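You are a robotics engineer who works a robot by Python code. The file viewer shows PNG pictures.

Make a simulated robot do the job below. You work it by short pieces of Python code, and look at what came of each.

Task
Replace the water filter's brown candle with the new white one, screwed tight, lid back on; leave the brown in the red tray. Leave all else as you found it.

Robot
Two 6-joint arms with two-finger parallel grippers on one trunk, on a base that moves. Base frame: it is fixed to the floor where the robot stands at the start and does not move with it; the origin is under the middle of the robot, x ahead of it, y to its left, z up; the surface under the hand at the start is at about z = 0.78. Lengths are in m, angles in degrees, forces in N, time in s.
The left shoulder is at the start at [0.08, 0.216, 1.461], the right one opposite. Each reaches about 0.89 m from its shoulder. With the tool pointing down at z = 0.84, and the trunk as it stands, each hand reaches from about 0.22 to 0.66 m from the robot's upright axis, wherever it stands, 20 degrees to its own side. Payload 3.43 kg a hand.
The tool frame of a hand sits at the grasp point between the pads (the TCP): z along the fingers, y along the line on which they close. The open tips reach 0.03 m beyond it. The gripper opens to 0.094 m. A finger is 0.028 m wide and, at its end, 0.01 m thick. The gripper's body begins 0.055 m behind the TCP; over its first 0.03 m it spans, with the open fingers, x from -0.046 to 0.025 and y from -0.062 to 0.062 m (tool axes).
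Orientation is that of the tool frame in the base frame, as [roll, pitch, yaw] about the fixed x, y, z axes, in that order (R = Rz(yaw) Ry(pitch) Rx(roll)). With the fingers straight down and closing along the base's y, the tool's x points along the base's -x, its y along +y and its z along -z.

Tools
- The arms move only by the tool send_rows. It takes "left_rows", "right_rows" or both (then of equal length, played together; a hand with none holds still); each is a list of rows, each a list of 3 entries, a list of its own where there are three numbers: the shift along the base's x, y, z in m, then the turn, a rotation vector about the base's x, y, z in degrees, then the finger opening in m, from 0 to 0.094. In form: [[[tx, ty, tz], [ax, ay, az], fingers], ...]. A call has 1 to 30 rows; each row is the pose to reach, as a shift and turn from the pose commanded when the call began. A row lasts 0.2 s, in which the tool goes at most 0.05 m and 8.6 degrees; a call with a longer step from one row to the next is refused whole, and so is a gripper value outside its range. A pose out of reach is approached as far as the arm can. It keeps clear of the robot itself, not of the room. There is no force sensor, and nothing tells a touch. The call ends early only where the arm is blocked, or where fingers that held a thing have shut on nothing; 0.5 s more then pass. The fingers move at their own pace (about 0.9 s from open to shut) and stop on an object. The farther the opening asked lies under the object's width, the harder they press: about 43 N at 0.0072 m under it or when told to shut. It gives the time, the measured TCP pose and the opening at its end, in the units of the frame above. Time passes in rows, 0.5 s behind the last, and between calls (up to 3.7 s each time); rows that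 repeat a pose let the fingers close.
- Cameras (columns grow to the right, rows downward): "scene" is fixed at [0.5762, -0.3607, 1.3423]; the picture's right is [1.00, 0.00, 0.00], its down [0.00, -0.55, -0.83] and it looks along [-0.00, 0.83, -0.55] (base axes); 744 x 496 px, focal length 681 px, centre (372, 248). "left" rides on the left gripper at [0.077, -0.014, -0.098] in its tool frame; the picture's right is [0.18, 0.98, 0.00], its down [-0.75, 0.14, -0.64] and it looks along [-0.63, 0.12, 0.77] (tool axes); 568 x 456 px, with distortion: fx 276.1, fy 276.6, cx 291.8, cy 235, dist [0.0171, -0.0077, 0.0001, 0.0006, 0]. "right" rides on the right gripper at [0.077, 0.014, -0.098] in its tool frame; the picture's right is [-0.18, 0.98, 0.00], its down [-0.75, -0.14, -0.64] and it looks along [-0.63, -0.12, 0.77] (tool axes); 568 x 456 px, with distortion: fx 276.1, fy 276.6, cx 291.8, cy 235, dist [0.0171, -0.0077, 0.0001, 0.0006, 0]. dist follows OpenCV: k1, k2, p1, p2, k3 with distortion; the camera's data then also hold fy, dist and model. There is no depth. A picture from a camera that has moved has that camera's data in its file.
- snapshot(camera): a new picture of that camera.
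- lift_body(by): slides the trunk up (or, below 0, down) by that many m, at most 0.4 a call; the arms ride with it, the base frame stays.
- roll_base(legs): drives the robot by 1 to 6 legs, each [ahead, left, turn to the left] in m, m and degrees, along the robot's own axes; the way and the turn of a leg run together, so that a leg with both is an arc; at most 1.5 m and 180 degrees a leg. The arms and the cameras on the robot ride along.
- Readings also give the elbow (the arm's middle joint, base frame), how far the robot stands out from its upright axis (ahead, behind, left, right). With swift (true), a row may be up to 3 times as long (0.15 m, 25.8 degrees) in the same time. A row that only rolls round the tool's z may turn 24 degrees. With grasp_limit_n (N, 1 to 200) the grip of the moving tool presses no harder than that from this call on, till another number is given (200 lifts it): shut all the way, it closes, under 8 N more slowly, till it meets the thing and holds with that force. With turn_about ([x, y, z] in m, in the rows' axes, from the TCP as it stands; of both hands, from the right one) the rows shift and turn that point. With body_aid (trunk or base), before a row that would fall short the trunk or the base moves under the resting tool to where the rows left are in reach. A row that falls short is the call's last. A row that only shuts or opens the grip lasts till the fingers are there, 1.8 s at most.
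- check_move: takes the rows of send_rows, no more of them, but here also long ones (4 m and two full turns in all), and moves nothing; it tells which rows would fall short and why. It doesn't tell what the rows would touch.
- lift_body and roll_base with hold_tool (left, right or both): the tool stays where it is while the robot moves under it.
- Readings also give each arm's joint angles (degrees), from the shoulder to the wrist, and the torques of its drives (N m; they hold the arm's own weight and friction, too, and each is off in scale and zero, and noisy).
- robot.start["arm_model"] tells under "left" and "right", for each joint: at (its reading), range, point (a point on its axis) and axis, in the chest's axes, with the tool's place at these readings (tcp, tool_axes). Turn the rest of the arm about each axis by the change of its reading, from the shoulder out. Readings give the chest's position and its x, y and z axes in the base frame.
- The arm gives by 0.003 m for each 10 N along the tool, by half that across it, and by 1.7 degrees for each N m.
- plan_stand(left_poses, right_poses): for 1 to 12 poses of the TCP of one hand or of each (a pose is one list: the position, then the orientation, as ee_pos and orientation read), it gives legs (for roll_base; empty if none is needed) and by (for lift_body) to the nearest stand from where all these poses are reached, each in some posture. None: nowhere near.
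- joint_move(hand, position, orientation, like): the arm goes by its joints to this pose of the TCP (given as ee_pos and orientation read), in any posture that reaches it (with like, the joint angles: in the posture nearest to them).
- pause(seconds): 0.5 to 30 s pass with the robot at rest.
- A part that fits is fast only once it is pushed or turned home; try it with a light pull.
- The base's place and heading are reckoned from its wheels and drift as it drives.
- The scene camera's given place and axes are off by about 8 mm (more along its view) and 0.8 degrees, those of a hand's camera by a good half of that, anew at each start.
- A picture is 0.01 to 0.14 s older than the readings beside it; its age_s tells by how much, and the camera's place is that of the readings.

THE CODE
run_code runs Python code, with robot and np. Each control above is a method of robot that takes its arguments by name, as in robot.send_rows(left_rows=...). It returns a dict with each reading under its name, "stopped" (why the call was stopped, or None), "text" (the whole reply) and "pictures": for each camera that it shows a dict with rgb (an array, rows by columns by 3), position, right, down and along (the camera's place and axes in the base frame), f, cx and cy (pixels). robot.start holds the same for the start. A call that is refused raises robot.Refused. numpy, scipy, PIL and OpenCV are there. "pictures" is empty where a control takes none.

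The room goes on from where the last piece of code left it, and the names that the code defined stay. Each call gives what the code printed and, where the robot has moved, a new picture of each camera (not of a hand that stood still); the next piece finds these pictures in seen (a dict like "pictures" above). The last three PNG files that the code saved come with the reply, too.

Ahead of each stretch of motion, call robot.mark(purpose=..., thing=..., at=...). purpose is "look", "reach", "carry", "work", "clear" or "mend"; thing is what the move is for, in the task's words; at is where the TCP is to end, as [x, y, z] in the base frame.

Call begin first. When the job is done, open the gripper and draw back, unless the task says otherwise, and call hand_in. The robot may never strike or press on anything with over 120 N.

Request:
begin()

```text
The code runs in /workdir/runs/start0.
time_s: 0.0
left_ee_pos: [0.4654, 0.4221, 1.0167]
left_orientation: [-180.0, 0.0, -180.0]
left_opening: 0.0942
left_joint angles: [28.2, 15.6, 0.0, 99.4, 0.0, -115.0, -28.2]
left_joint torques: [-0.75, 13.35, 0.5, 6.06, 0.07, -0.11, -0.09]
left_elbow: [0.1976, 0.28, 1.1235]
right_ee_pos: [0.4973, 0.0019, 0.9661]
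right_orientation: [180.0, 0.0, -179.9]
right_opening: 0.094
right_joint angles: [-27.4, 19.0, 0.0, 85.1, 0.0, -104.1, 27.4]
right_joint torques: [0.25, 14.42, 1.71, 7.06, -0.12, 0.0, 0.04]
right_elbow: [0.2151, -0.147, 1.128]
trunk travel left (down, up): [-0.792, 0.048]
robot x, y, heading: [-0.0027, -0.0043, 0.2]
stands out: [0.549, 0.332, 0.484, 0.31]
chest position: [-0.0, 0.0007, 1.4608]
chest axes: [[1.0, 0.0, -0.0002], [0.0, 1.0, -0.0001], [0.0002, 0.0001, 1.0]]
at 0 s; pictures: scene, right, left
```

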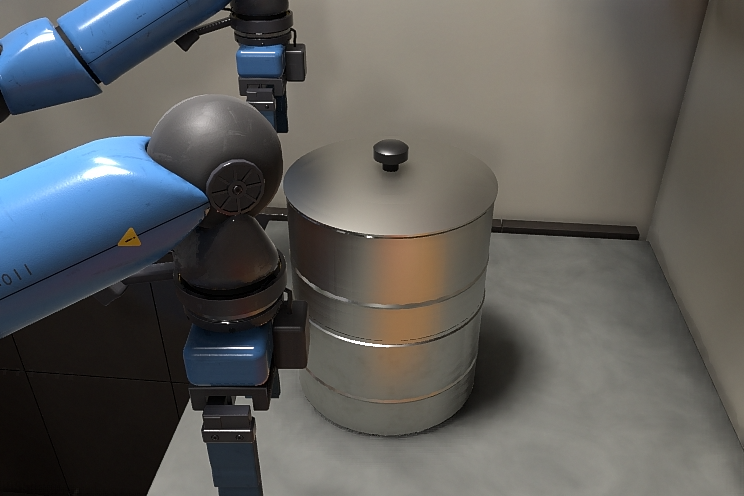

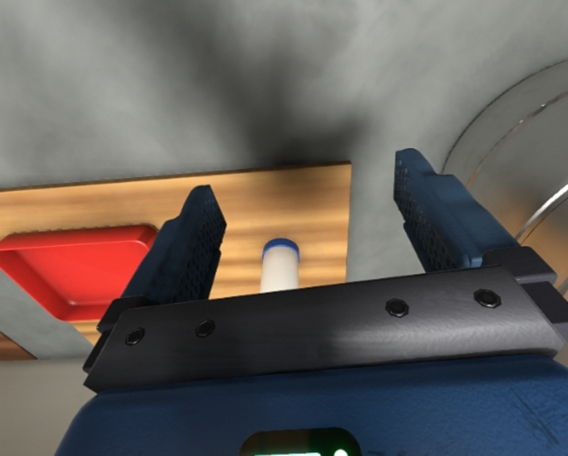

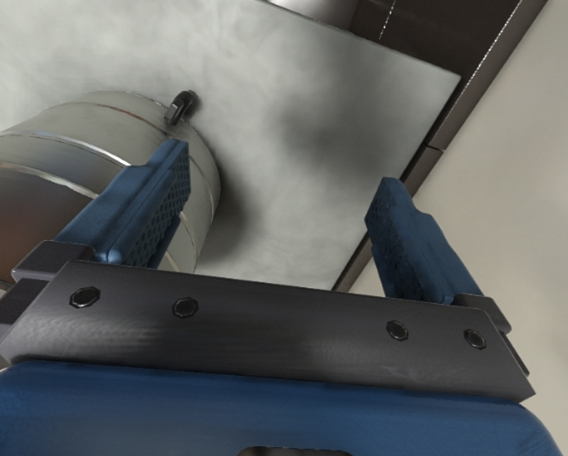

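```python
import numpy as np, cv2
from PIL import Image
s=robot.start
print(s.keys())
for k,v in s['pictures'].items():
    print(k,{a:(b if a!='rgb' else b.shape) for a,b in v.items()})
print(s['arm_model'])
for k,v in s['pictures'].items():
    Image.fromarray(v['rgb']).resize((v['rgb'].shape[1]*2,v['rgb'].shape[0]*2),Image.LANCZOS).save(f'{k}0.png')
```

```text
dict_keys(['stopped', 'text', 'time_s', 'left_ee_pos', 'left_orientation', 'left_opening', 'left_joint angles', 'left_joint torques', 'left_elbow', 'right_ee_pos', 'right_orientation', 'right_opening', 'right_joint angles', 'right_joint torques', 'right_elbow', 'trunk travel left (down, up)', 'robot x, y, heading', 'stands out', 'chest position', 'chest axes', 'pictures', 'arm_model'])
scene {'position': array([ 0.5762, -0.3607,  1.3423]), 'right': array([1.    , 0.0031, 0.    ]), 'down': array([ 0.0017, -0.551 , -0.8345]), 'along': array([-0.0026,  0.8345, -0.551 ]), 'f': 681.4, 'cx': 372.0, 'cy': 248.0, 'age_s': 0.098, 'rgb': (496, 744, 3)}
right {'position': array([0.4229, 0.016 , 1.0645]), 'right': array([1.843e-01, 9.829e-01, 6.000e-04]), 'down': array([ 0.7534, -0.1416,  0.6421]), 'along': array([ 0.6312, -0.1179, -0.7666]), 'f': 276.1, 'cx': 291.8, 'cy': 235.0, 'fy': 276.6, 'dist': array([ 0.0171, -0.0077,  0.0001,  0.0006,  0.    ]), 'model': 'radial', 'age_s': 0.083, 'rgb': (456, 568, 3)}
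left {'position': array([0.3885, 0.4078, 1.1156]), 'right': array([-1.827e-01,  9.832e-01, -2.000e-04]), 'down': array([0.7539, 0.1402, 0.6419]), 'along': array([ 0.6311,  0.1172, -0.7668]), 'f': 276.1, 'cx': 291.8, 'cy': 235.0, 'fy': 276.6, 'dist': array([ 0.0171, -0.0077,  0.0001,  0.0006,  0.    ]), 'model': 'radial', 'age_s': 0.092, 'rgb': (456, 568, 3)}
{'left': {'at': [28.15, 15.64, 0.0, 99.37, 0.0, -115.01, -28.15], 'range': [[-107.0, 107.0], [-66.0, 124.0], [0.0, 0.0], [2.0, 147.0], [-164.0, 164.0], [-115.0, 115.0], [-172.0, 172.0]], 'point': [[0.0797, 0.2155, 0.1021], [0.0797, 0.2155, 0.0002], [0.1055, 0.2293, -0.1045], [0.1973, 0.2784, -0.3388], [0.2923, 0.3293, -0.3293], [0.4648, 0.4216, -0.238], [0.4648, 0.4216, -0.308]], 'axis': [[-0.0002, -0.0001, 1.0], [0.4718, -0.8817, 0.0], [0.0, 0.0, 0.0], [0.4718, -0.8817, 0.0], [-0.7989, -0.4275, -0.423], [0.4718, -0.8817, 0.0], [-0.0002, -0.0001, 1.0]], 'slides': [False, False, False, False, False, False, False], 'tcp': [0.4649, 0.4216, -0.443], 'tool_axes': [[-1.0, 0.0, -0.0002], [0.0, 1.0, 0.0001], [0.0002, 0.0001, -1.0]]}, 'right': {'at': [-27.41, 19.03, 0.0, 85.1, -0.01, -104.14, 27.41], 'range': [[-107.0, 107.0], [-66.0, 124.0], [0.0, 0.0], [2.0, 147.0], [-164.0, 164.0], [-115.0, 115.0], [-172.0, 172.0]], 'point': [[0.0797, -0.2158, 0.1021], [0.0797, -0.2158, 0.0002], [0.1112, -0.1994, -0.1026], [0.2157, -0.1452, -0.3303], [0.3112, -0.0957, -0.3414], [0.4971, 0.0007, -0.2886], [0.4971, 0.0007, -0.3586]], 'axis': [[0.0002, 0.0001, -1.0], [0.4604, -0.8877, 0.0], [0.0, 0.0, 0.0], [0.4604, -0.8877, 0.0], [0.8608, 0.4464, 0.2445], [0.4603, -0.8877, 0.0001], [0.0002, 0.0, -1.0]], 'slides': [False, False, False, False, False, False, False], 'tcp': [0.4972, 0.0007, -0.4936], 'tool_axes': [[-1.0, 0.0001, -0.0002], [0.0001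, 1.0, 0.0], [0.0002, 0.0, -1.0]]}}
at 0 s; pictures: scene0.png, right0.png, left0.png
```

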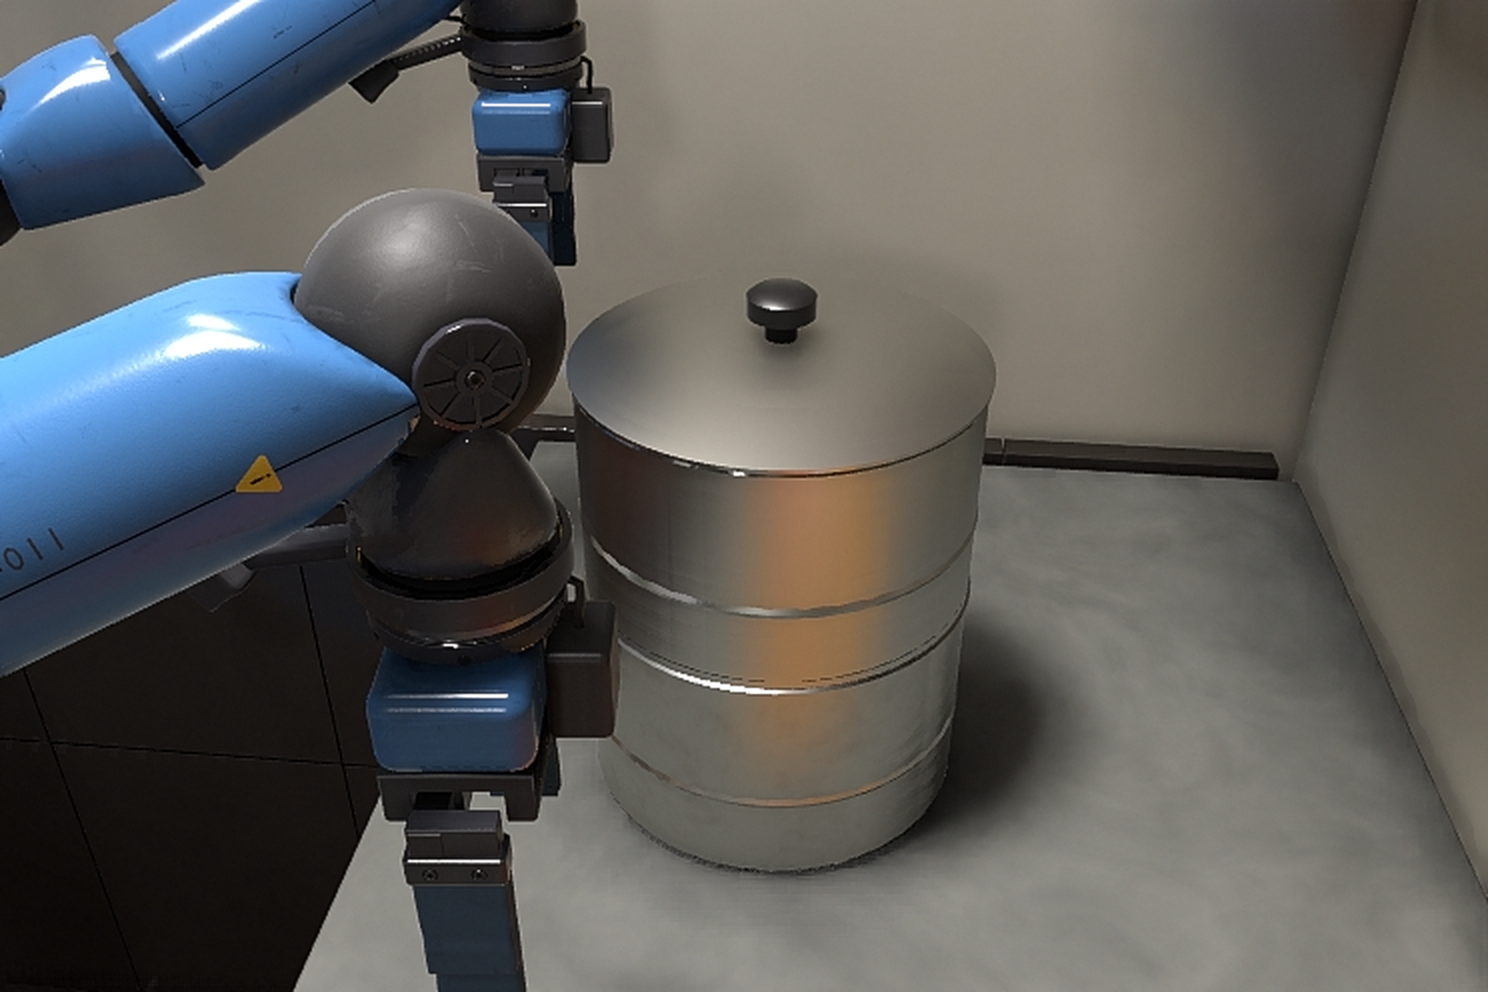

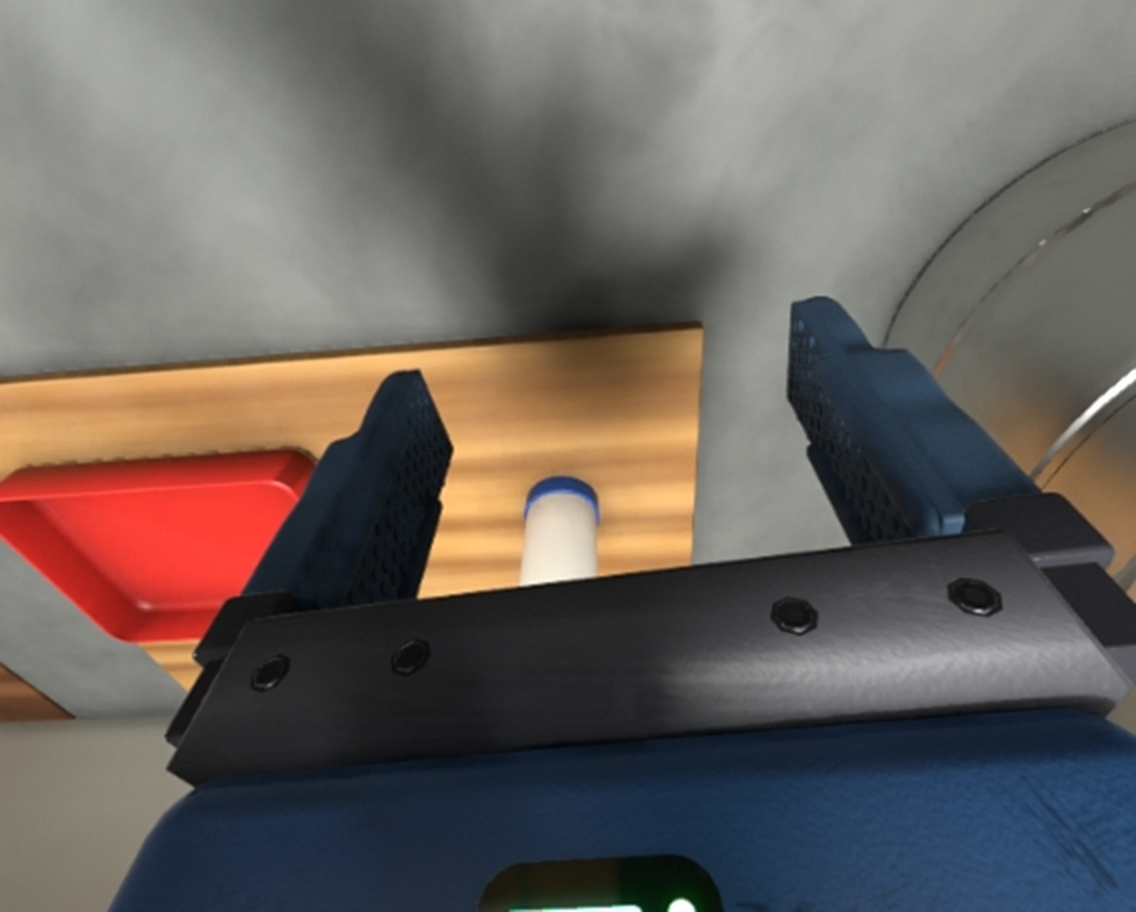

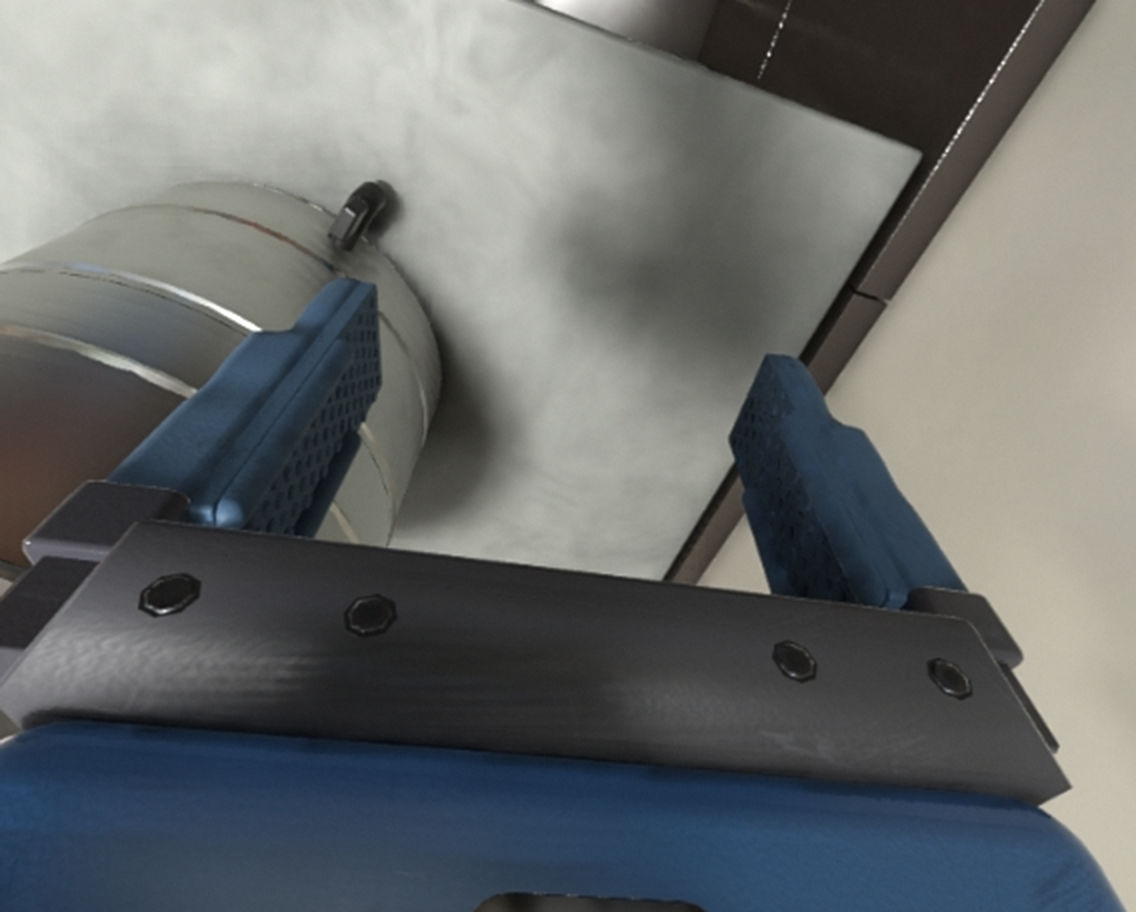

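```python
from scipy.spatial.transform import Rotation as Rot
from scipy.optimize import least_squares
def KD(c):
    K=np.array([[c['f'],0,c['cx']],[0,c.get('fy',c['f']),c['cy']],[0,0,1.]])
    return K,np.array(c.get('dist',np.zeros(5)),float)
def Rc(c): return np.stack([c['right'],c['down'],c['along']],1).astype(float)
def ray(c,u,v):
    K,D=KD(c)
    p=cv2.undistortPoints(np.array([[[u,v]]],float),K,D)[0,0]
    d=Rc(c)@np.array([p[0],p[1],1.]); return d/np.linalg.norm(d)
def onz(c,u,v,z):
    d=ray(c,u,v); o=np.array(c['position']); return o+d*(z-o[2])/d[2]
def proj(c,P):
    P=np.atleast_2d(P).astype(float); K,D=KD(c)
    q=(P-np.array(c['position']))@Rc(c)
    return cv2.projectPoints(q.reshape(-1,1,3),np.zeros(3),np.zeros(3),K,D)[0].reshape(-1,2)
def tri(obs):
    A=np.zeros((3,3));b=np.zeros(3)
    for c,u,v in obs:
        d=ray(c,u,v);M=np.eye(3)-np.outer(d,d);A+=M;b+=M@np.array(c['position'])
    return np.linalg.solve(A,b)
np.set_printoptions(precision=4,suppress=True)
P0=s['pictures'];S0=P0['scene'];R0=P0['right'];L0=P0['left']
def circfit(c,pts,z=None,r=None,x0=(0.6,0.2,0.1)):
    def f(p):
        zz=z if z is not None else p[2]
        rr=r if r is not None else p[2]
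        return [np.linalg.norm(onz(c,u,v,zz)[:2]-p[:2])-rr for u,v in pts]
    q=least_squares(f,x0);return q.x,np.abs(q.fun).max()
base=[(602/2,775/2),(630/2,820/2),(700/2,858/2),(780/2,870/2),(860/2,856/2),(920/2,820/2),(946/2,775/2)]
print('base',circfit(S0,base,z=0.78))
print('baseR',circfit(R0,[(886/2,345/2),(915/2,282/2),(960/2,228/2),(1040/2,165/2),(1130/2,122/2)],z=0.78))
print('baseL',circfit(L0,[(200/2,182/2),(260/2,185/2),(320/2,207/2),(400/2,272/2),(436/2,340/2)],z=0.78))
lid=[(567/2,370/2),(590/2,415/2),(660/2,455/2),(780/2,472/2),(900/2,455/2),(970/2,420/2),(996/2,370/2),(960/2,318/2),(610/2,315/2)]
for z in [1.0,1.03,1.05,1.07,1.09]: print(z,circfit(S0,lid,z=z), onz(S0,391,150,z+0.04))
for n,(u,v) in dict(c=(281,238),cl=(263,252),cr=(299,252),b=(351,162),b2=(346,282),b3=(0,191),t1=(150,225),t2=(10,235),t3=(65,320),far=(40,360)).items(): print(n,onz(R0,u,v,0.78),onz(R0,u,v,0.80))
for n,(u,v) in dict(c=(461,76),e=(265,0),w=(333,288),tap=(188,95)).items(): print(n,onz(L0,u,v,0.78))
for n,(u,v) in dict(c=(648,241),e=(744,450),w=(148,495),w2=(190,398),w3=(495,232)).items(): print(n,onz(S0,u,v,0.78))
```

```text
base (array([0.5915, 0.2361, 0.1046]), np.float64(0.0008965108965774404))
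baseR (array([0.607 , 0.2572, 0.1014]), np.float64(0.0002762102690245932))
baseL (array([0.598 , 0.2441, 0.1017]), np.float64(4.7689037664874756e-05))
1.0 (array([0.5943, 0.2908, 0.1133]), np.float64(0.002394478536829975)) [0.5938 0.2803 1.04  ]
1.03 (array([0.5927, 0.2337, 0.1033]), np.float64(0.0021846251105393233)) [0.592  0.2167 1.07  ]
1.05 (array([0.5917, 0.1956, 0.0967]), np.float64(0.002044718812424434)) [0.5909 0.1743 1.09  ]
1.07 (array([0.5906, 0.1576, 0.0901]), np.float64(0.0019048135801584681)) [0.5897 0.1319 1.11  ]
1.09 (array([0.5895, 0.1195, 0.0835]), np.float64(0.0017649080350717744)) [0.5885 0.0895 1.13  ]
c [ 0.6597 -0.0431  0.78  ] [ 0.643 -0.039  0.8  ]
cl [ 0.6804 -0.0736  0.78  ] [ 0.6623 -0.0673  0.8   ]
cr [ 0.6899 -0.0235  0.78  ] [ 0.6711 -0.0207  0.8   ]
b [0.5665 0.0554 0.78  ] [0.5564 0.0527 0.8   ]
b2 [0.7669 0.0379 0.78  ] [0.7428 0.0364 0.8   ]
b3 [ 0.5274 -0.353   0.78  ] [ 0.52  -0.327  0.8  ]
t1 [ 0.6064 -0.2058  0.78  ] [ 0.5935 -0.1902  0.8   ]
t2 [ 0.5877 -0.3969  0.78  ] [ 0.5761 -0.3679  0.8   ]
t3 [ 0.7768 -0.4635  0.78  ] [ 0.7519 -0.4298  0.8   ]
far [ 0.8988 -0.6194  0.78  ] [ 0.8653 -0.5747  0.8   ]
c [0.4153 0.5957 0.78  ]
e [0.3919 0.3831 0.78  ]
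w [0.7784 0.5592 0.78  ]
tap [0.487  0.3088 0.78  ]
c [0.9934 0.5115 0.78  ]
e [0.9592 0.1132 0.78  ]
w [0.3583 0.0568 0.78  ]
w2 [0.3701 0.1845 0.78  ]
w3 [0.7644 0.5366 0.78  ]
at 0 s; pictures: none, as the robot has not moved
```

```python
AM=s['arm_model']
def fk(hand,q,full=False):
    m=AM[hand];R=np.eye(3);t=np.zeros(3);pts=[]
    for i in range(7):
        a=np.array(m['axis'][i]);p=np.array(m['point'][i])
        pts.append(R@p+t)
        if np.linalg.norm(a)<.5: continue
        Ri=Rot.from_rotvec(a/np.linalg.norm(a)*np.radians(q[i]-m['at'][i])).as_matrix()
        t=R@(p-Ri@p)+t;R=R@Ri
    P=R@np.array(m['tcp'])+t;A=R@np.array(m['tool_axes']).T
    return (P,A,np.array(pts)) if full else (P,A)
# top-down reach map relative to shoulder
m=AM['right'];res={}
for q2 in np.arange(-20,124,1.):
  for q4 in np.arange(2,147,1.):
    if q2+q4>115: continue
    P,A=fk('right',[0,q2,0,q4,0,-(q2+q4),0])
    r=round((P[0]-0.0797)/0.02)*0.02
    res.setdefault(round(r,2),[]).append(P[2])
for r in sorted(res):
    if r>0.3: print(r, round(min(res[r])+1.461,3), round(max(res[r])+1.461,3))
for z in (0,0.2,0.3,0.4): print(z,onz(L0,358,0,z),onz(L0,349,30,z),onz(L0,268,0,z))
D=[180,0,180]
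print(robot.plan_stand(left_poses=[[0.598,0.245,1.06]+D,[0.55,0.42,1.12]+D],right_poses=[[0.598,0.245,1.0]+D,[0.598,0.245,1.15]+D,[0.665,-0.045,0.87]+D,[0.66,-0.29,0.87]+D]))
```

```text
0.32 0.647 0.993
0.34 0.658 0.995
0.36 0.67 0.998
0.38 0.682 1.002
0.4 0.696 1.008
0.42 0.71 1.014
0.44 0.725 1.021
0.46 0.741 1.032
0.48 0.76 1.041
0.5 0.781 1.054
0.52 0.802 1.069
0.54 0.825 1.086
0.56 0.85 1.108
0.58 0.879 1.127
0.6 0.91 1.158
0.62 0.947 1.533
0.64 0.99 1.516
0.66 1.045 1.469
0.68 1.12 1.394
0 [0.3481 0.6061 0.    ] [0.4236 0.6022 0.    ] [0.3982 0.3349 0.    ]
0.2 [0.3554 0.5705 0.2   ] [0.4173 0.5673 0.2   ] [0.3964 0.348  0.2   ]
0.3 [0.359  0.5527 0.3   ] [0.4141 0.5499 0.3   ] [0.3956 0.3545 0.3   ]
0.4 [0.3626 0.535  0.4   ] [0.411  0.5325 0.4   ] [0.3947 0.361  0.4   ]
{'stopped': None, 'text': 'legs: None\nby: None', 'legs': None, 'by': None, 'pictures': {}}
at 0 s; pictures: scene
```

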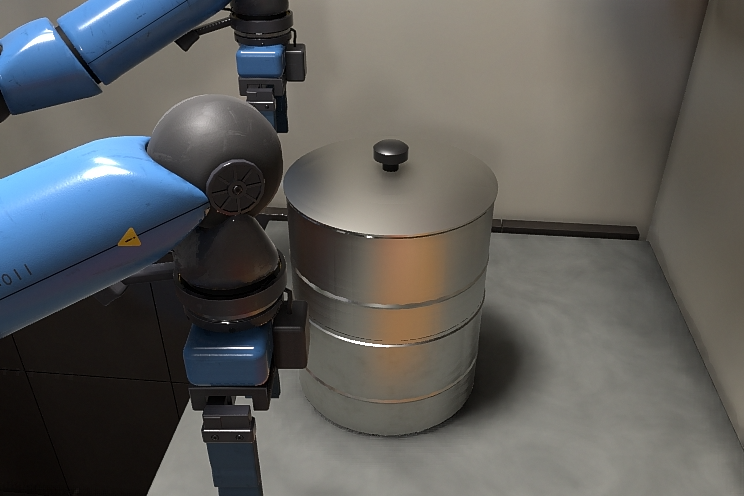

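```python
def ik(hand,P,A,chest,q0=None):
    m=AM[hand];idx=[0,1,3,4,5,6]
    lo=np.array([m['range'][i][0] for i in idx]);hi=np.array([m['range'][i][1] for i in idx])
    q0=np.array(q0 if q0 is not None else m['at'],float)
    def f(x):
        q=np.zeros(7);q[idx]=x
        p,a=fk(hand,q)
        return np.r_[(p+chest-P)*1000,np.degrees(Rot.from_matrix(a@A.T).as_rotvec())*3]
    r=least_squares(f,np.clip(q0[idx],lo+.01,hi-.01),bounds=(lo,hi))
    q=np.zeros(7);q[idx]=r.x
    return q.round(1),round(float(np.linalg.norm(r.fun)),1)
DOWN=np.diag([-1.,1,-1])
def ori(yaw=0,tilt=0): return Rot.from_euler('z',yaw,degrees=True).as_matrix()@Rot.from_euler('y',-tilt,degrees=True).as_matrix()@DOWN
for by in (0.09,0.11,0.13):
  for dz in (-0.06,-0.09):
    ch=np.array([0,by,1.461+dz]);print('--',by,dz)
    for P in ([0.598,0.245,0.97],[0.598,0.245,1.15],[0.598,0.245,1.2],[0.665,-0.045,0.87],[0.64,-0.28,0.87],[0.68,0.05,1.15]):
        print(P,ik('right',np.array(P),ori(0),ch))
    for t in (25,35,45):
        print('L',t,ik('left',np.array([0.59,0.245,1.12]),ori(-8,t),ch),ik('left',np.array([0.47,0.44,1.06]),ori(15,t),ch))
def ony(c,u,v,y):
    d=ray(c,u,v); o=np.array(c['position']); return o+d*(y-o[1])/d[1]
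for v in (279,295,315,337): print(v,ony(S0,391,v/2,0.236))
d=ray(R0,280,290);print(R0['position']+d*(0.645-R0['position'][0])/d[0])
Image.fromarray(S0['rgb'][125:185,355:430]).resize((900,720),Image.BICUBIC).save('k.png')
```

```text
-- 0.09 -0.06
[0.598, 0.245, 0.97] (array([-35.6,  56.5,   0. ,  29.8,  -0. , -86.4,  35.6]), 0.0)
[0.598, 0.245, 1.15] (array([ -35.6,   60.5,    0. ,   54.4,   -0. , -114.9,   35.6]), 0.0)
[0.598, 0.245, 1.2] (array([ -35.6,   68.7,    0. ,   45.5,   -0. , -115. ,   35.6]), 16.7)
[0.665, -0.045, 0.87] (array([ -7.9,  46.5,   0. ,  31.3,  -0. , -77.8,   7.8]), 0.0)
[0.64, -0.28, 0.87] (array([ 15.4,  42.7,   0. ,  38.6,  -0. , -81.3, -15.4]), 0.0)
[0.68, 0.05, 1.15] (array([ -16.3,   59. ,    0. ,   56.8,   -0. , -115. ,   16.3]), 10.2)
L 25 (array([  -6.5,   25.7,    0. ,  113.2,    0.7, -113.9,   -1.1]), 0.0) (array([  20.1,    6.4,    0. ,  129. ,    2.3, -110.6,   -3.8]), 0.0)
L 35 (array([  -6.4,   20.1,    0. ,  118.7,    1. , -103.8,   -1.1]), 0.0) (array([ 20.6,   0.1,   0. , 132.8,   3.2, -98. ,  -4.1]), 0.0)
L 45 (array([ -6.3,  14.1,   0. , 122.6,   1.2, -91.8,  -1.2]), 0.0) (array([ 21.2,  -6.4,   0. , 134.7,   4.4, -83.5,  -4.9]), 0.0)
-- 0.09 -0.09
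[0.598, 0.245, 0.97] (array([-35.6,  55. ,   0. ,  38.3,  -0. , -93.3,  35.6]), 0.0)
[0.598, 0.245, 1.15] (array([ -35.6,   64.8,    0. ,   50.2,   -0. , -115. ,   35.6]), 10.7)
[0.598, 0.245, 1.2] (array([ -35.6,   75.6,    0. ,   36.4,   -0. , -115. ,   35.6]), 22.7)
[0.665, -0.045, 0.87] (array([ -7.9,  43.6,   0. ,  42.4,  -0. , -86. ,   7.8]), 0.0)
[0.64, -0.28, 0.87] (array([ 15.4,  40.8,   0. ,  47.6,  -0. , -88.4, -15.4]), 0.0)
[0.68, 0.05, 1.15] (array([ -16.3,   63.8,    0. ,   51.6,   -0. , -115. ,   16.3]), 21.7)
L 25 (array([  -6.5,   27.4,    0. ,  115.4,    0.7, -115. ,   -1. ]), 9.9) (array([  20.1,    9.2,    0. ,  131.7,    2.4, -115. ,   -3.6]), 3.4)
L 35 (array([  -6.4,   23.5,    0. ,  120.2,    1. , -108.7,   -1. ]), 0.0) (array([  20.6,    3.6,    0. ,  135.5,    3.3, -104.3,   -3.8]), 0.0)
L 45 (array([ -6.3,  17.6,   0. , 124.5,   1.2, -97.1,  -1.1]), 0.0) (array([ 21.2,  -3.2,   0. , 138. ,   4.4, -90. ,  -4.4]), 0.0)
-- 0.11 -0.06
[0.598, 0.245, 0.97] (array([-34.1,  51.8,   0. ,  39.3,  -0. , -91.1,  34.1]), 0.0)
[0.598, 0.245, 1.15] (array([ -34.1,   59. ,    0. ,   56.7,   -0. , -115. ,   34.1]), 9.9)
[0.598, 0.245, 1.2] (array([ -34.1,   68.9,    0. ,   44.5,   -0. , -115. ,   34.1]), 27.5)
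[0.665, -0.045, 0.87] (array([ -5.9,  45.4,   0. ,  33.3,  -0. , -78.8,   5.9]), 0.0)
[0.64, -0.28, 0.87] (array([ 17.3,  44.7,   0. ,  34.7,  -0. , -79.4, -17.3]), 0.0)
[0.68, 0.05, 1.15] (array([ -14.5,   58.1,    0. ,   58.2,   -0. , -115. ,   14.5]), 14.9)
L 25 (array([  -9.2,   26. ,    0. ,  112.6,   -0.5, -113.7,    0.8]), 0.0) (array([  16.7,    5.6,    0. ,  130.2,    0.8, -110.8,   -1.3]), 0.0)
L 35 (array([  -9.3,   20.4,    0. ,  118.1,   -0.7, -103.5,    0.9]), 0.0) (array([ 16.9,  -0.8,   0. , 133.8,   1.1, -98. ,  -1.4]), 0.0)
L 45 (array([ -9.3,  14.5,   0. , 122.1,  -0.9, -91.6,   0.9]), 0.0) (array([ 17.1,  -7.5,   0. , 135.8,   1.5, -83.3,  -1.6]), 0.0)
-- 0.11 -0.09
[0.598, 0.245, 0.97] (array([-34.1,  51.3,   0. ,  45.5,  -0. , -96.9,  34.1]), 0.0)
[0.598, 0.245, 1.15] (array([ -34.1,   63.9,    0. ,   51.5,   -0. , -115. ,   34.1]), 21.4)
[0.598, 0.245, 1.2] (array([ -34.1,   77.6,    0. ,   32. ,   -0. , -115. ,   34.1]), 32.8)
[0.665, -0.045, 0.87] (array([ -5.9,  42.8,   0. ,  43.8,  -0. , -86.6,   5.9]), 0.0)
[0.64, -0.28, 0.87] (array([ 17.3,  42.3,   0. ,  44.7,  -0. , -87.1, -17.3]), 0.0)
[0.68, 0.05, 1.15] (array([ -14.5,   63.1,    0. ,   52.7,   -0. , -115. ,   14.5]), 26.7)
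L 25 (array([  -9.2,   27.8,    0. ,  114.8,   -0.6, -115. ,    0.8]), 9.1) (array([  16.7,    8.3,    0. ,  132.9,    0.8, -115. ,   -1.2]), 4.0)
L 35 (array([  -9.3,   23.8,    0. ,  119.6,   -0.8, -108.5,    0.8]), 0.0) (array([  16.9,    2.7,    0. ,  136.6,    1.1, -104.4,   -1.3]), 0.0)
L 45 (array([ -9.3,  17.9,   0. , 124. ,  -1. , -96.9,   0.8]), 0.0) (array([ 17.1,  -4.2,   0. , 139. ,   1.5, -89.9,  -1.5]), 0.0)
-- 0.13 -0.06
[0.598, 0.245, 0.97] (array([-32.5,  48.3,   0. ,  46. ,  -0. , -94.3,  32.5]), 0.0)
[0.598, 0.245, 1.15] (array([ -32.5,   57. ,    0. ,   60. ,   -0. , -115. ,   32.5]), 19.4)
[0.598, 0.245, 1.2] (array([ -32.5,   70. ,    0. ,   41.8,   -0. , -115. ,   32.5]), 37.9)
[0.665, -0.045, 0.87] (array([ -4. ,  44.7,   0. ,  34.7,  -0. , -79.4,   4. ]), 0.0)
[0.64, -0.28, 0.87] (array([ 19.1,  47.5,   0. ,  29.2,  -0. , -76.8, -19.1]), 0.0)
[0.68, 0.05, 1.15] (array([ -12.7,   57.2,    0. ,   59.7,   -0. , -115. ,   12.7]), 18.9)
L 25 (array([ -11.8,   26.5,    0. ,  111.8,   -1.7, -113.3,    2.7]), 0.0) (array([  13.2,    4.8,    0. ,  131.1,   -0.8, -111. ,    1.3]), 0.0)
L 35 (array([ -12.1,   20.8,    0. ,  117.4,   -2.4, -103.3,    2.8]), 0.0) (array([ 13. ,  -1.6,   0. , 134.7,  -1.1, -98.1,   1.5]), 0.0)
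L 45 (array([-12.4,  15. ,   0. , 121.4,  -3.1, -91.4,   3. ]), 0.0) (array([ 12.8,  -8.3,   0. , 136.5,  -1.6, -83.3,   1.7]), 0.0)
-- 0.13 -0.09
[0.598, 0.245, 0.97] (array([-32.5,  48.4,   0. ,  51.3,  -0. , -99.7,  32.5]), 0.0)
[0.598, 0.245, 1.15] (array([ -32.5,   62. ,    0. ,   54.5,   -0. , -115. ,   32.5]), 31.6)
[0.598, 0.245, 1.2] (array([ -32.5,   79.9,    0. ,   26.8,   -0. , -115. ,   32.5]), 42.0)
[0.665, -0.045, 0.87] (array([ -4. ,  42.3,   0. ,  44.7,  -0. , -87.1,   4. ]), 0.0)
[0.64, -0.28, 0.87] (array([ 19.1,  44.2,   0. ,  41.1,  -0. , -85.4, -19.1]), 0.0)
[0.68, 0.05, 1.15] (array([ -12.7,   62.2,    0. ,   54.3,   -0. , -115. ,   12.7]), 31.1)
L 25 (array([ -11.8,   28.4,    0. ,  113.9,   -1.8, -115. ,    2.6]), 8.1) (array([  13.2,    7.5,    0. ,  133.9,   -0.8, -115. ,    1.2]), 4.6)
L 35 (array([ -12.1,   24.3,    0. ,  118.9,   -2.4, -108.2,    2.6]), 0.0) (array([  13. ,    2. ,    0. ,  137.5,   -1.2, -104.5,    1.3]), 0.0)
L 45 (array([-12.4,  18.4,   0. , 123.3,  -3.1, -96.7,   2.7]), 0.0) (array([ 12.8,  -5. ,   0. , 139.8,  -1.5, -89.9,   1.5]), 0.0)
279 [0.5924 0.236  1.0718]
295 [0.5925 0.236  1.0635]
315 [0.5927 0.236  1.053 ]
337 [0.5929 0.236  1.0412]
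[ 0.645  -0.038   0.8809]
at 0 s; pictures: k.png
```

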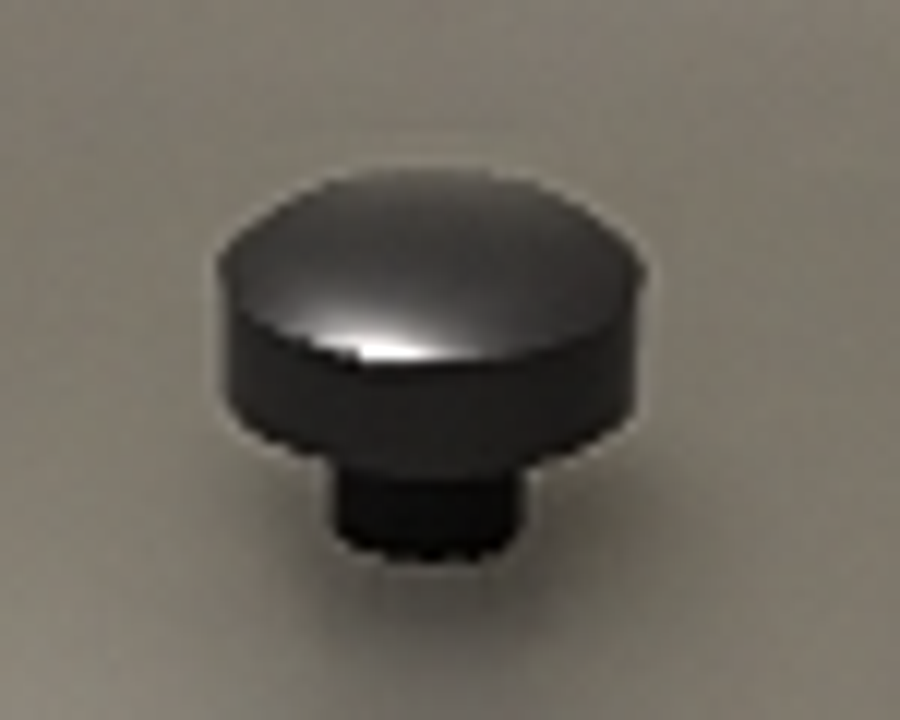

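```python
from scipy.spatial.transform import Slerp
from scipy.interpolate import BSpline
def Rof(e): return Rot.from_euler('xyz',e,degrees=True).as_matrix()
CMD={h:[np.array(s[h+'_ee_pos'],float),DOWN.copy(),0.094] for h in('left','right')}
LAST=s
def path(hand,pts,A1=None,grip=None,n=None,vmax=0.04,wmax=7.0,rs=(0,1),gs=(0,1),Afun=None):
    # smooth path through control points (corners rounded), eased; returns absolute poses
    P0,A0,g0=CMD[hand]; A1=A0 if A1 is None else A1; g1=g0 if grip is None else grip
    C=np.array([P0]+[np.array(p,float) for p in pts]);k=min(2,len(C)-1)
    kn=np.r_[[0]*k,np.linspace(0,1,len(C)-k+1),[1]*k]
    X=BSpline(kn,C,k)(np.linspace(0,1,600))
    L=np.r_[0,np.cumsum(np.linalg.norm(np.diff(X,axis=0),axis=1))];tot=L[-1];L=L/tot if tot>1e-9 else np.linspace(0,1,600)
    rv=Rot.from_matrix(A1@A0.T).as_rotvec()
    def build(n):
        t=np.arange(1,n+1)/n;a=0.25
        e=np.where(t<a,t*t/(2*a),np.where(t>1-a,1-a-(1-t)**2/(2*a),t-a/2))/(1-a)
        out=[]
        for u in e:
            p=np.array([np.interp(u,L,X[:,j]) for j in range(3)])
            w=np.clip((u-rs[0])/(rs[1]-rs[0]),0,1);gw=np.clip((u-gs[0])/(gs[1]-gs[0]),0,1)
            A=Afun(u,p) if Afun else Rot.from_rotvec(rv*w).as_matrix()@A0
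            out.append([p,A,g0+(g1-g0)*gw])
        return out
    if n: return build(n)
    for n in range(2,61):
        o=build(n);pp=[CMD[hand]]+o
        if all(np.linalg.norm(b[0]-a[0])<=vmax and np.degrees(Rot.from_matrix(b[1]@a[1].T).magnitude())<=wmax for a,b in zip(pp,pp[1:])): return o
def torows(hand,poses):
    P0,A0,_=CMD[hand]
    return [[[float(x) for x in p-P0],[float(x) for x in np.degrees(Rot.from_matrix(A@A0.T).as_rotvec())],float(g)] for p,A,g in poses]
def rep(r,hands=('left','right')):
    print('t',r['time_s'],'stopped',r['stopped'],'chest',r.get('chest position'))
    for h in hands:
        print(h,r[h+'_ee_pos'],r[h+'_orientation'],'open',r[h+'_opening'],'| cmd',CMD[h][0],'\n  q',r[h+'_joint angles'],'tau',r[h+'_joint torques'])
def send(left=None,right=None,**kw):
    global LAST
    a={}
    if left: a['left_rows']=torows('left',left)
    if right: a['right_rows']=torows('right',right)
    r=robot.send_rows(**a,**kw);LAST=r
    for h,p in(('left',left),('right',right)):
        if p: CMD[h]=[p[-1][0].copy(),p[-1][1].copy(),p[-1][2]]
    if r['stopped']: print(r['text'])
    rep(r,[h for h,p in(('left',left),('right',right)) if p]);return r
def chk(left=None,right=None):
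    a={}
    if left: a['left_rows']=torows('left',left)
    if right: a['right_rows']=torows('right',right)
    t=robot.check_move(**a)['text'];print(t);return t
AL=ori(-8,35)
knob=np.array([0.598,0.245,1.06])
pre=knob-0.075*AL[:,2]
pl=path('left',[[0.48,0.40,1.135],pre],AL,rs=(0,0.7))
print(len(pl));chk(left=pl)
for p,A,g in pl: print(p,ik('left',p,A,np.array([0,0,1.461])))
```

```text
10
every row is in reach
[0.4662 0.4208 1.023 ] (array([  28.3,   15.4,    0. ,  100.6,    0.8, -114.9,  -28.3]), 0.0)
[0.4694 0.4156 1.0415] (array([  28.5,   14.6,    0. ,  105.1,    3.2, -115. ,  -28.2]), 0.8)
[0.4768 0.4026 1.0685] (array([  28.2,   13.7,    0. ,  111.1,    7.1, -114.9,  -27.3]), 0.0)
[0.4876 0.3826 1.0916] (array([  26.8,   12.5,    0. ,  116.4,   10.7, -113. ,  -25.4]), 0.0)
[0.5007 0.3578 1.1077] (array([  24.5,   10.9,    0. ,  120.3,   13.4, -109. ,  -23.2]), 0.0)
[0.515  0.3303 1.1174] (array([  21.4,    8.6,    0. ,  123. ,   15.2, -102.9,  -21.4]), 0.0)
[0.5297 0.3016 1.122 ] (array([ 17.1,   7.9,   0. , 123.6,  14.2, -98.8, -18.8]), 0.0)
[0.5437 0.2741 1.1228] (array([ 12.2,   8.9,   0. , 122.4,  11.5, -97.8, -15.2]), 0.0)
[0.5525 0.2568 1.1219] (array([  9.2,   9.5,   0. , 121.3,   9.8, -97. , -13. ]), 0.0)
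[0.5554 0.251  1.1214] (array([  8.2,   9.8,   0. , 120.9,   9.3, -96.7, -12.3]), 0.0)
at 0 s; pictures: scene
```

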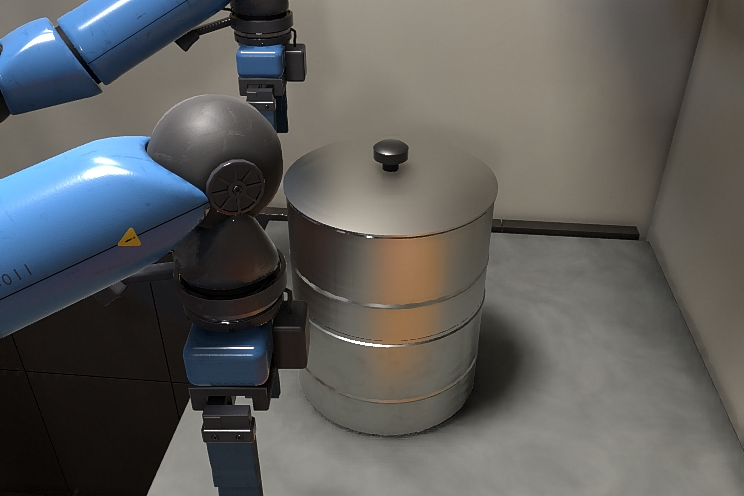

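```python
robot.mark(purpose="reach",thing="lid of the water filter",at=[float(x) for x in pre])
r=send(left=pl)
print(r['stands out'])
```

```text
t 2.4 stopped None chest [-0.0002, 0.0007, 1.4608]
left [0.5562, 0.2503, 1.1205] [-180.0, 35.1, 172.1] open 0.0942 | cmd [0.5554 0.251  1.1214] 
  q [8.1, 9.6, 0.0, 121.0, 9.2, -96.5, -12.2] tau [-0.35, 11.44, 0.55, 6.09, 0.27, 0.68, -0.13]
[0.591, 0.332, 0.318, 0.31]
at 2 s; pictures: scene, left
```

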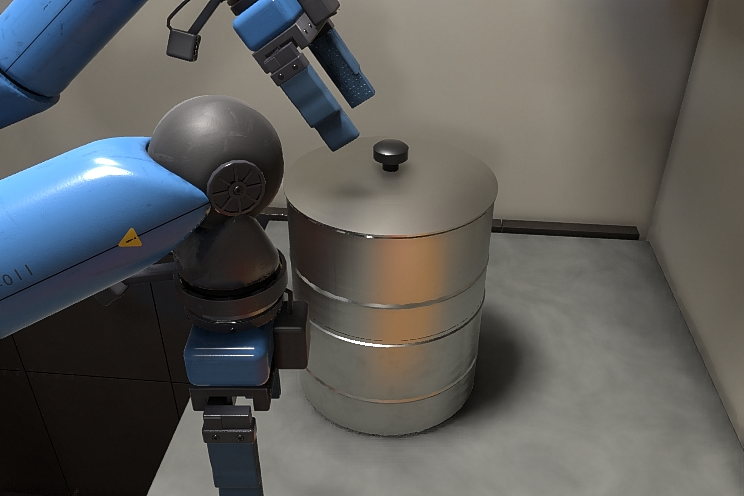

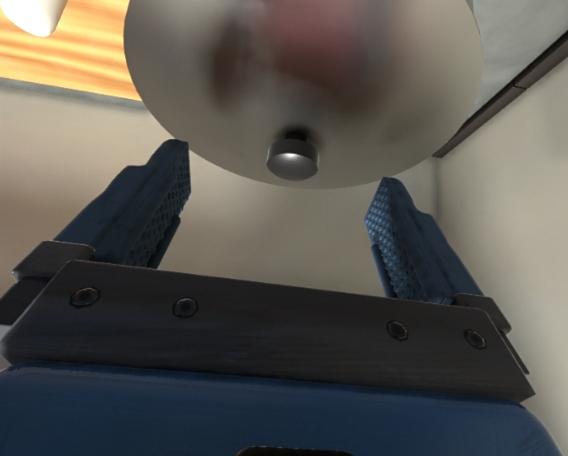

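```python
L1=seen['left'];S1=seen['scene']
print('knob',tri([(L1,293,165),(S1,391,147.5)]))
for z in (0.88,0.89,0.90,0.91): print(z,onz(L1,29,17,z))
robot.mark(purpose="reach",thing="lid of the water filter",at=[float(x) for x in pre])
r=robot.roll_base(legs=[[0,0.10,0]],hold_tool="both");LAST=r
print(r['text'])
```

```text
knob [0.5942 0.2449 1.0624]
0.88 [ 0.6666 -0.0604  0.88  ]
0.89 [ 0.6582 -0.049   0.89  ]
0.9 [ 0.6498 -0.0377  0.9   ]
0.91 [ 0.6414 -0.0264  0.91  ]
time_s: 5.2
left_ee_pos: [0.555, 0.246, 1.1195]
left_orientation: [180.0, 35.1, 171.9]
left_opening: 0.0942
left_joint angles: [-7.7, 9.5, 0.0, 121.2, 0.2, -95.6, -0.2]
left_joint torques: [-0.76, 11.64, 0.51, 6.25, 0.04, 0.58, -0.07]
left_elbow: [0.1777, 0.2989, 1.1106]
right_ee_pos: [0.4973, -0.0031, 0.9674]
right_orientation: [180.0, 0.0, 180.0]
right_opening: 0.094
right_joint angles: [-15.6, 13.2, 0.0, 93.5, 0.0, -106.7, 15.6]
right_joint torques: [0.36, 12.62, 0.62, 6.52, -0.12, 0.07, 0.1]
right_elbow: [0.1931, -0.0887, 1.1162]
trunk travel left (down, up): [-0.792, 0.048]
robot x, y, heading: [-0.0005, 0.0976, 0.0]
stands out: [0.591, 0.332, 0.347, 0.348]
chest position: [0.0007, 0.096, 1.4605]
chest axes: [[1.0, -0.0016, -0.0002], [0.0016, 1.0, 0.0006], [0.0002, -0.0006, 1.0]]
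at 5 s; pictures: scene, right, left
```

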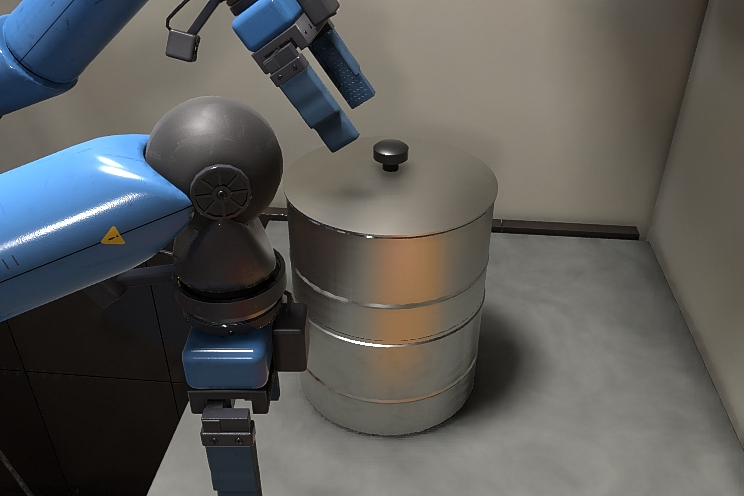

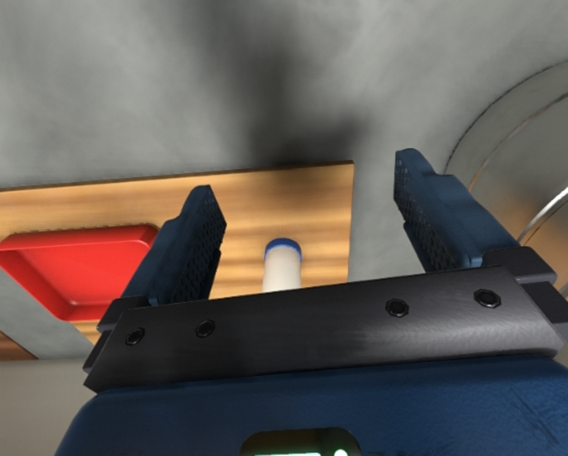

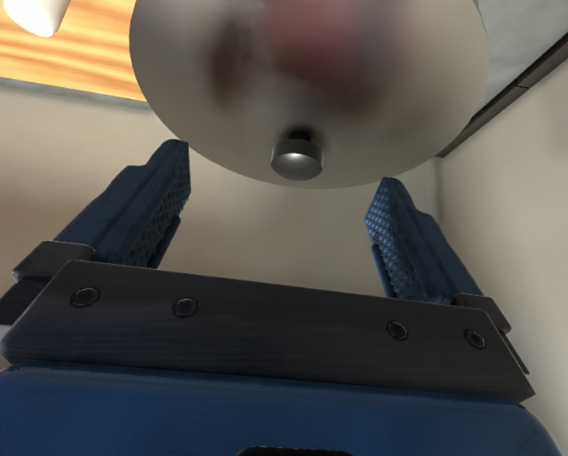

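```python
L2=seen['left'];S2=seen['scene'];R2=seen['right'];r2=r
from PIL import ImageDraw
def crop(c,box,k,name=None,pts=None,grid=10):
    im=Image.fromarray(c['rgb'] if isinstance(c,dict) else c).crop(box);im=im.resize((im.width*k,im.height*k),Image.BICUBIC);d=ImageDraw.Draw(im)
    if grid:
        for x in range(-(-box[0]//grid)*grid,box[2],grid): X=(x-box[0]+.5)*k;d.line([X,0,X,6],fill='yellow');d.text((X+2,6),str(x),fill='yellow')
        for y in range(-(-box[1]//grid)*grid,box[3],grid): Y=(y-box[1]+.5)*k;d.line([0,Y,6,Y],fill='yellow');d.text((8,Y-4),str(y),fill='yellow')
    if pts is not None:
        for u,v in pts: X=(u-box[0]+.5)*k;Y=(v-box[1]+.5)*k;d.ellipse([X-1.5,Y-1.5,X+1.5,Y+1.5],fill='red')
    if name: im.save(name)
    return im
def tool(r,h): return np.array(r[h+'_ee_pos']),Rof(r[h+'_orientation'])
for h,c in(('left',L2),('right',R2)):
    P,A=tool(r2,h)
    print((c['position']-P)@A, (A.T@Rc(c)).T)
    T=np.array([[x,y,0.03] for x in(0.011,-0.011) for y in(-0.047,0.047)])
    uv=proj(c,P+T@A.T);print(uv)
    crop(c,(160,115,430,245),5,h+'_f.png',uv)
```

```text
[ 0.0765 -0.014  -0.0981] [[ 0.1847  0.9828  0.0001]
 [-0.7535  0.1417 -0.642 ]
 [-0.6309  0.1184  0.7667]]
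[[201.0158 158.1899]
 [382.0918 189.1639]
 [201.9886 196.0872]
 [367.213  221.7431]]
[ 0.0768  0.014  -0.0976] [[-0.1857  0.9826 -0.0003]
 [-0.7537 -0.1427 -0.6416]
 [-0.6305 -0.1188  0.7671]]
[[201.7337 190.4618]
 [383.0491 159.2377]
 [216.6098 222.9461]
 [382.0693 197.12  ]]
at 5 s; pictures: left_f.png, right_f.png
```

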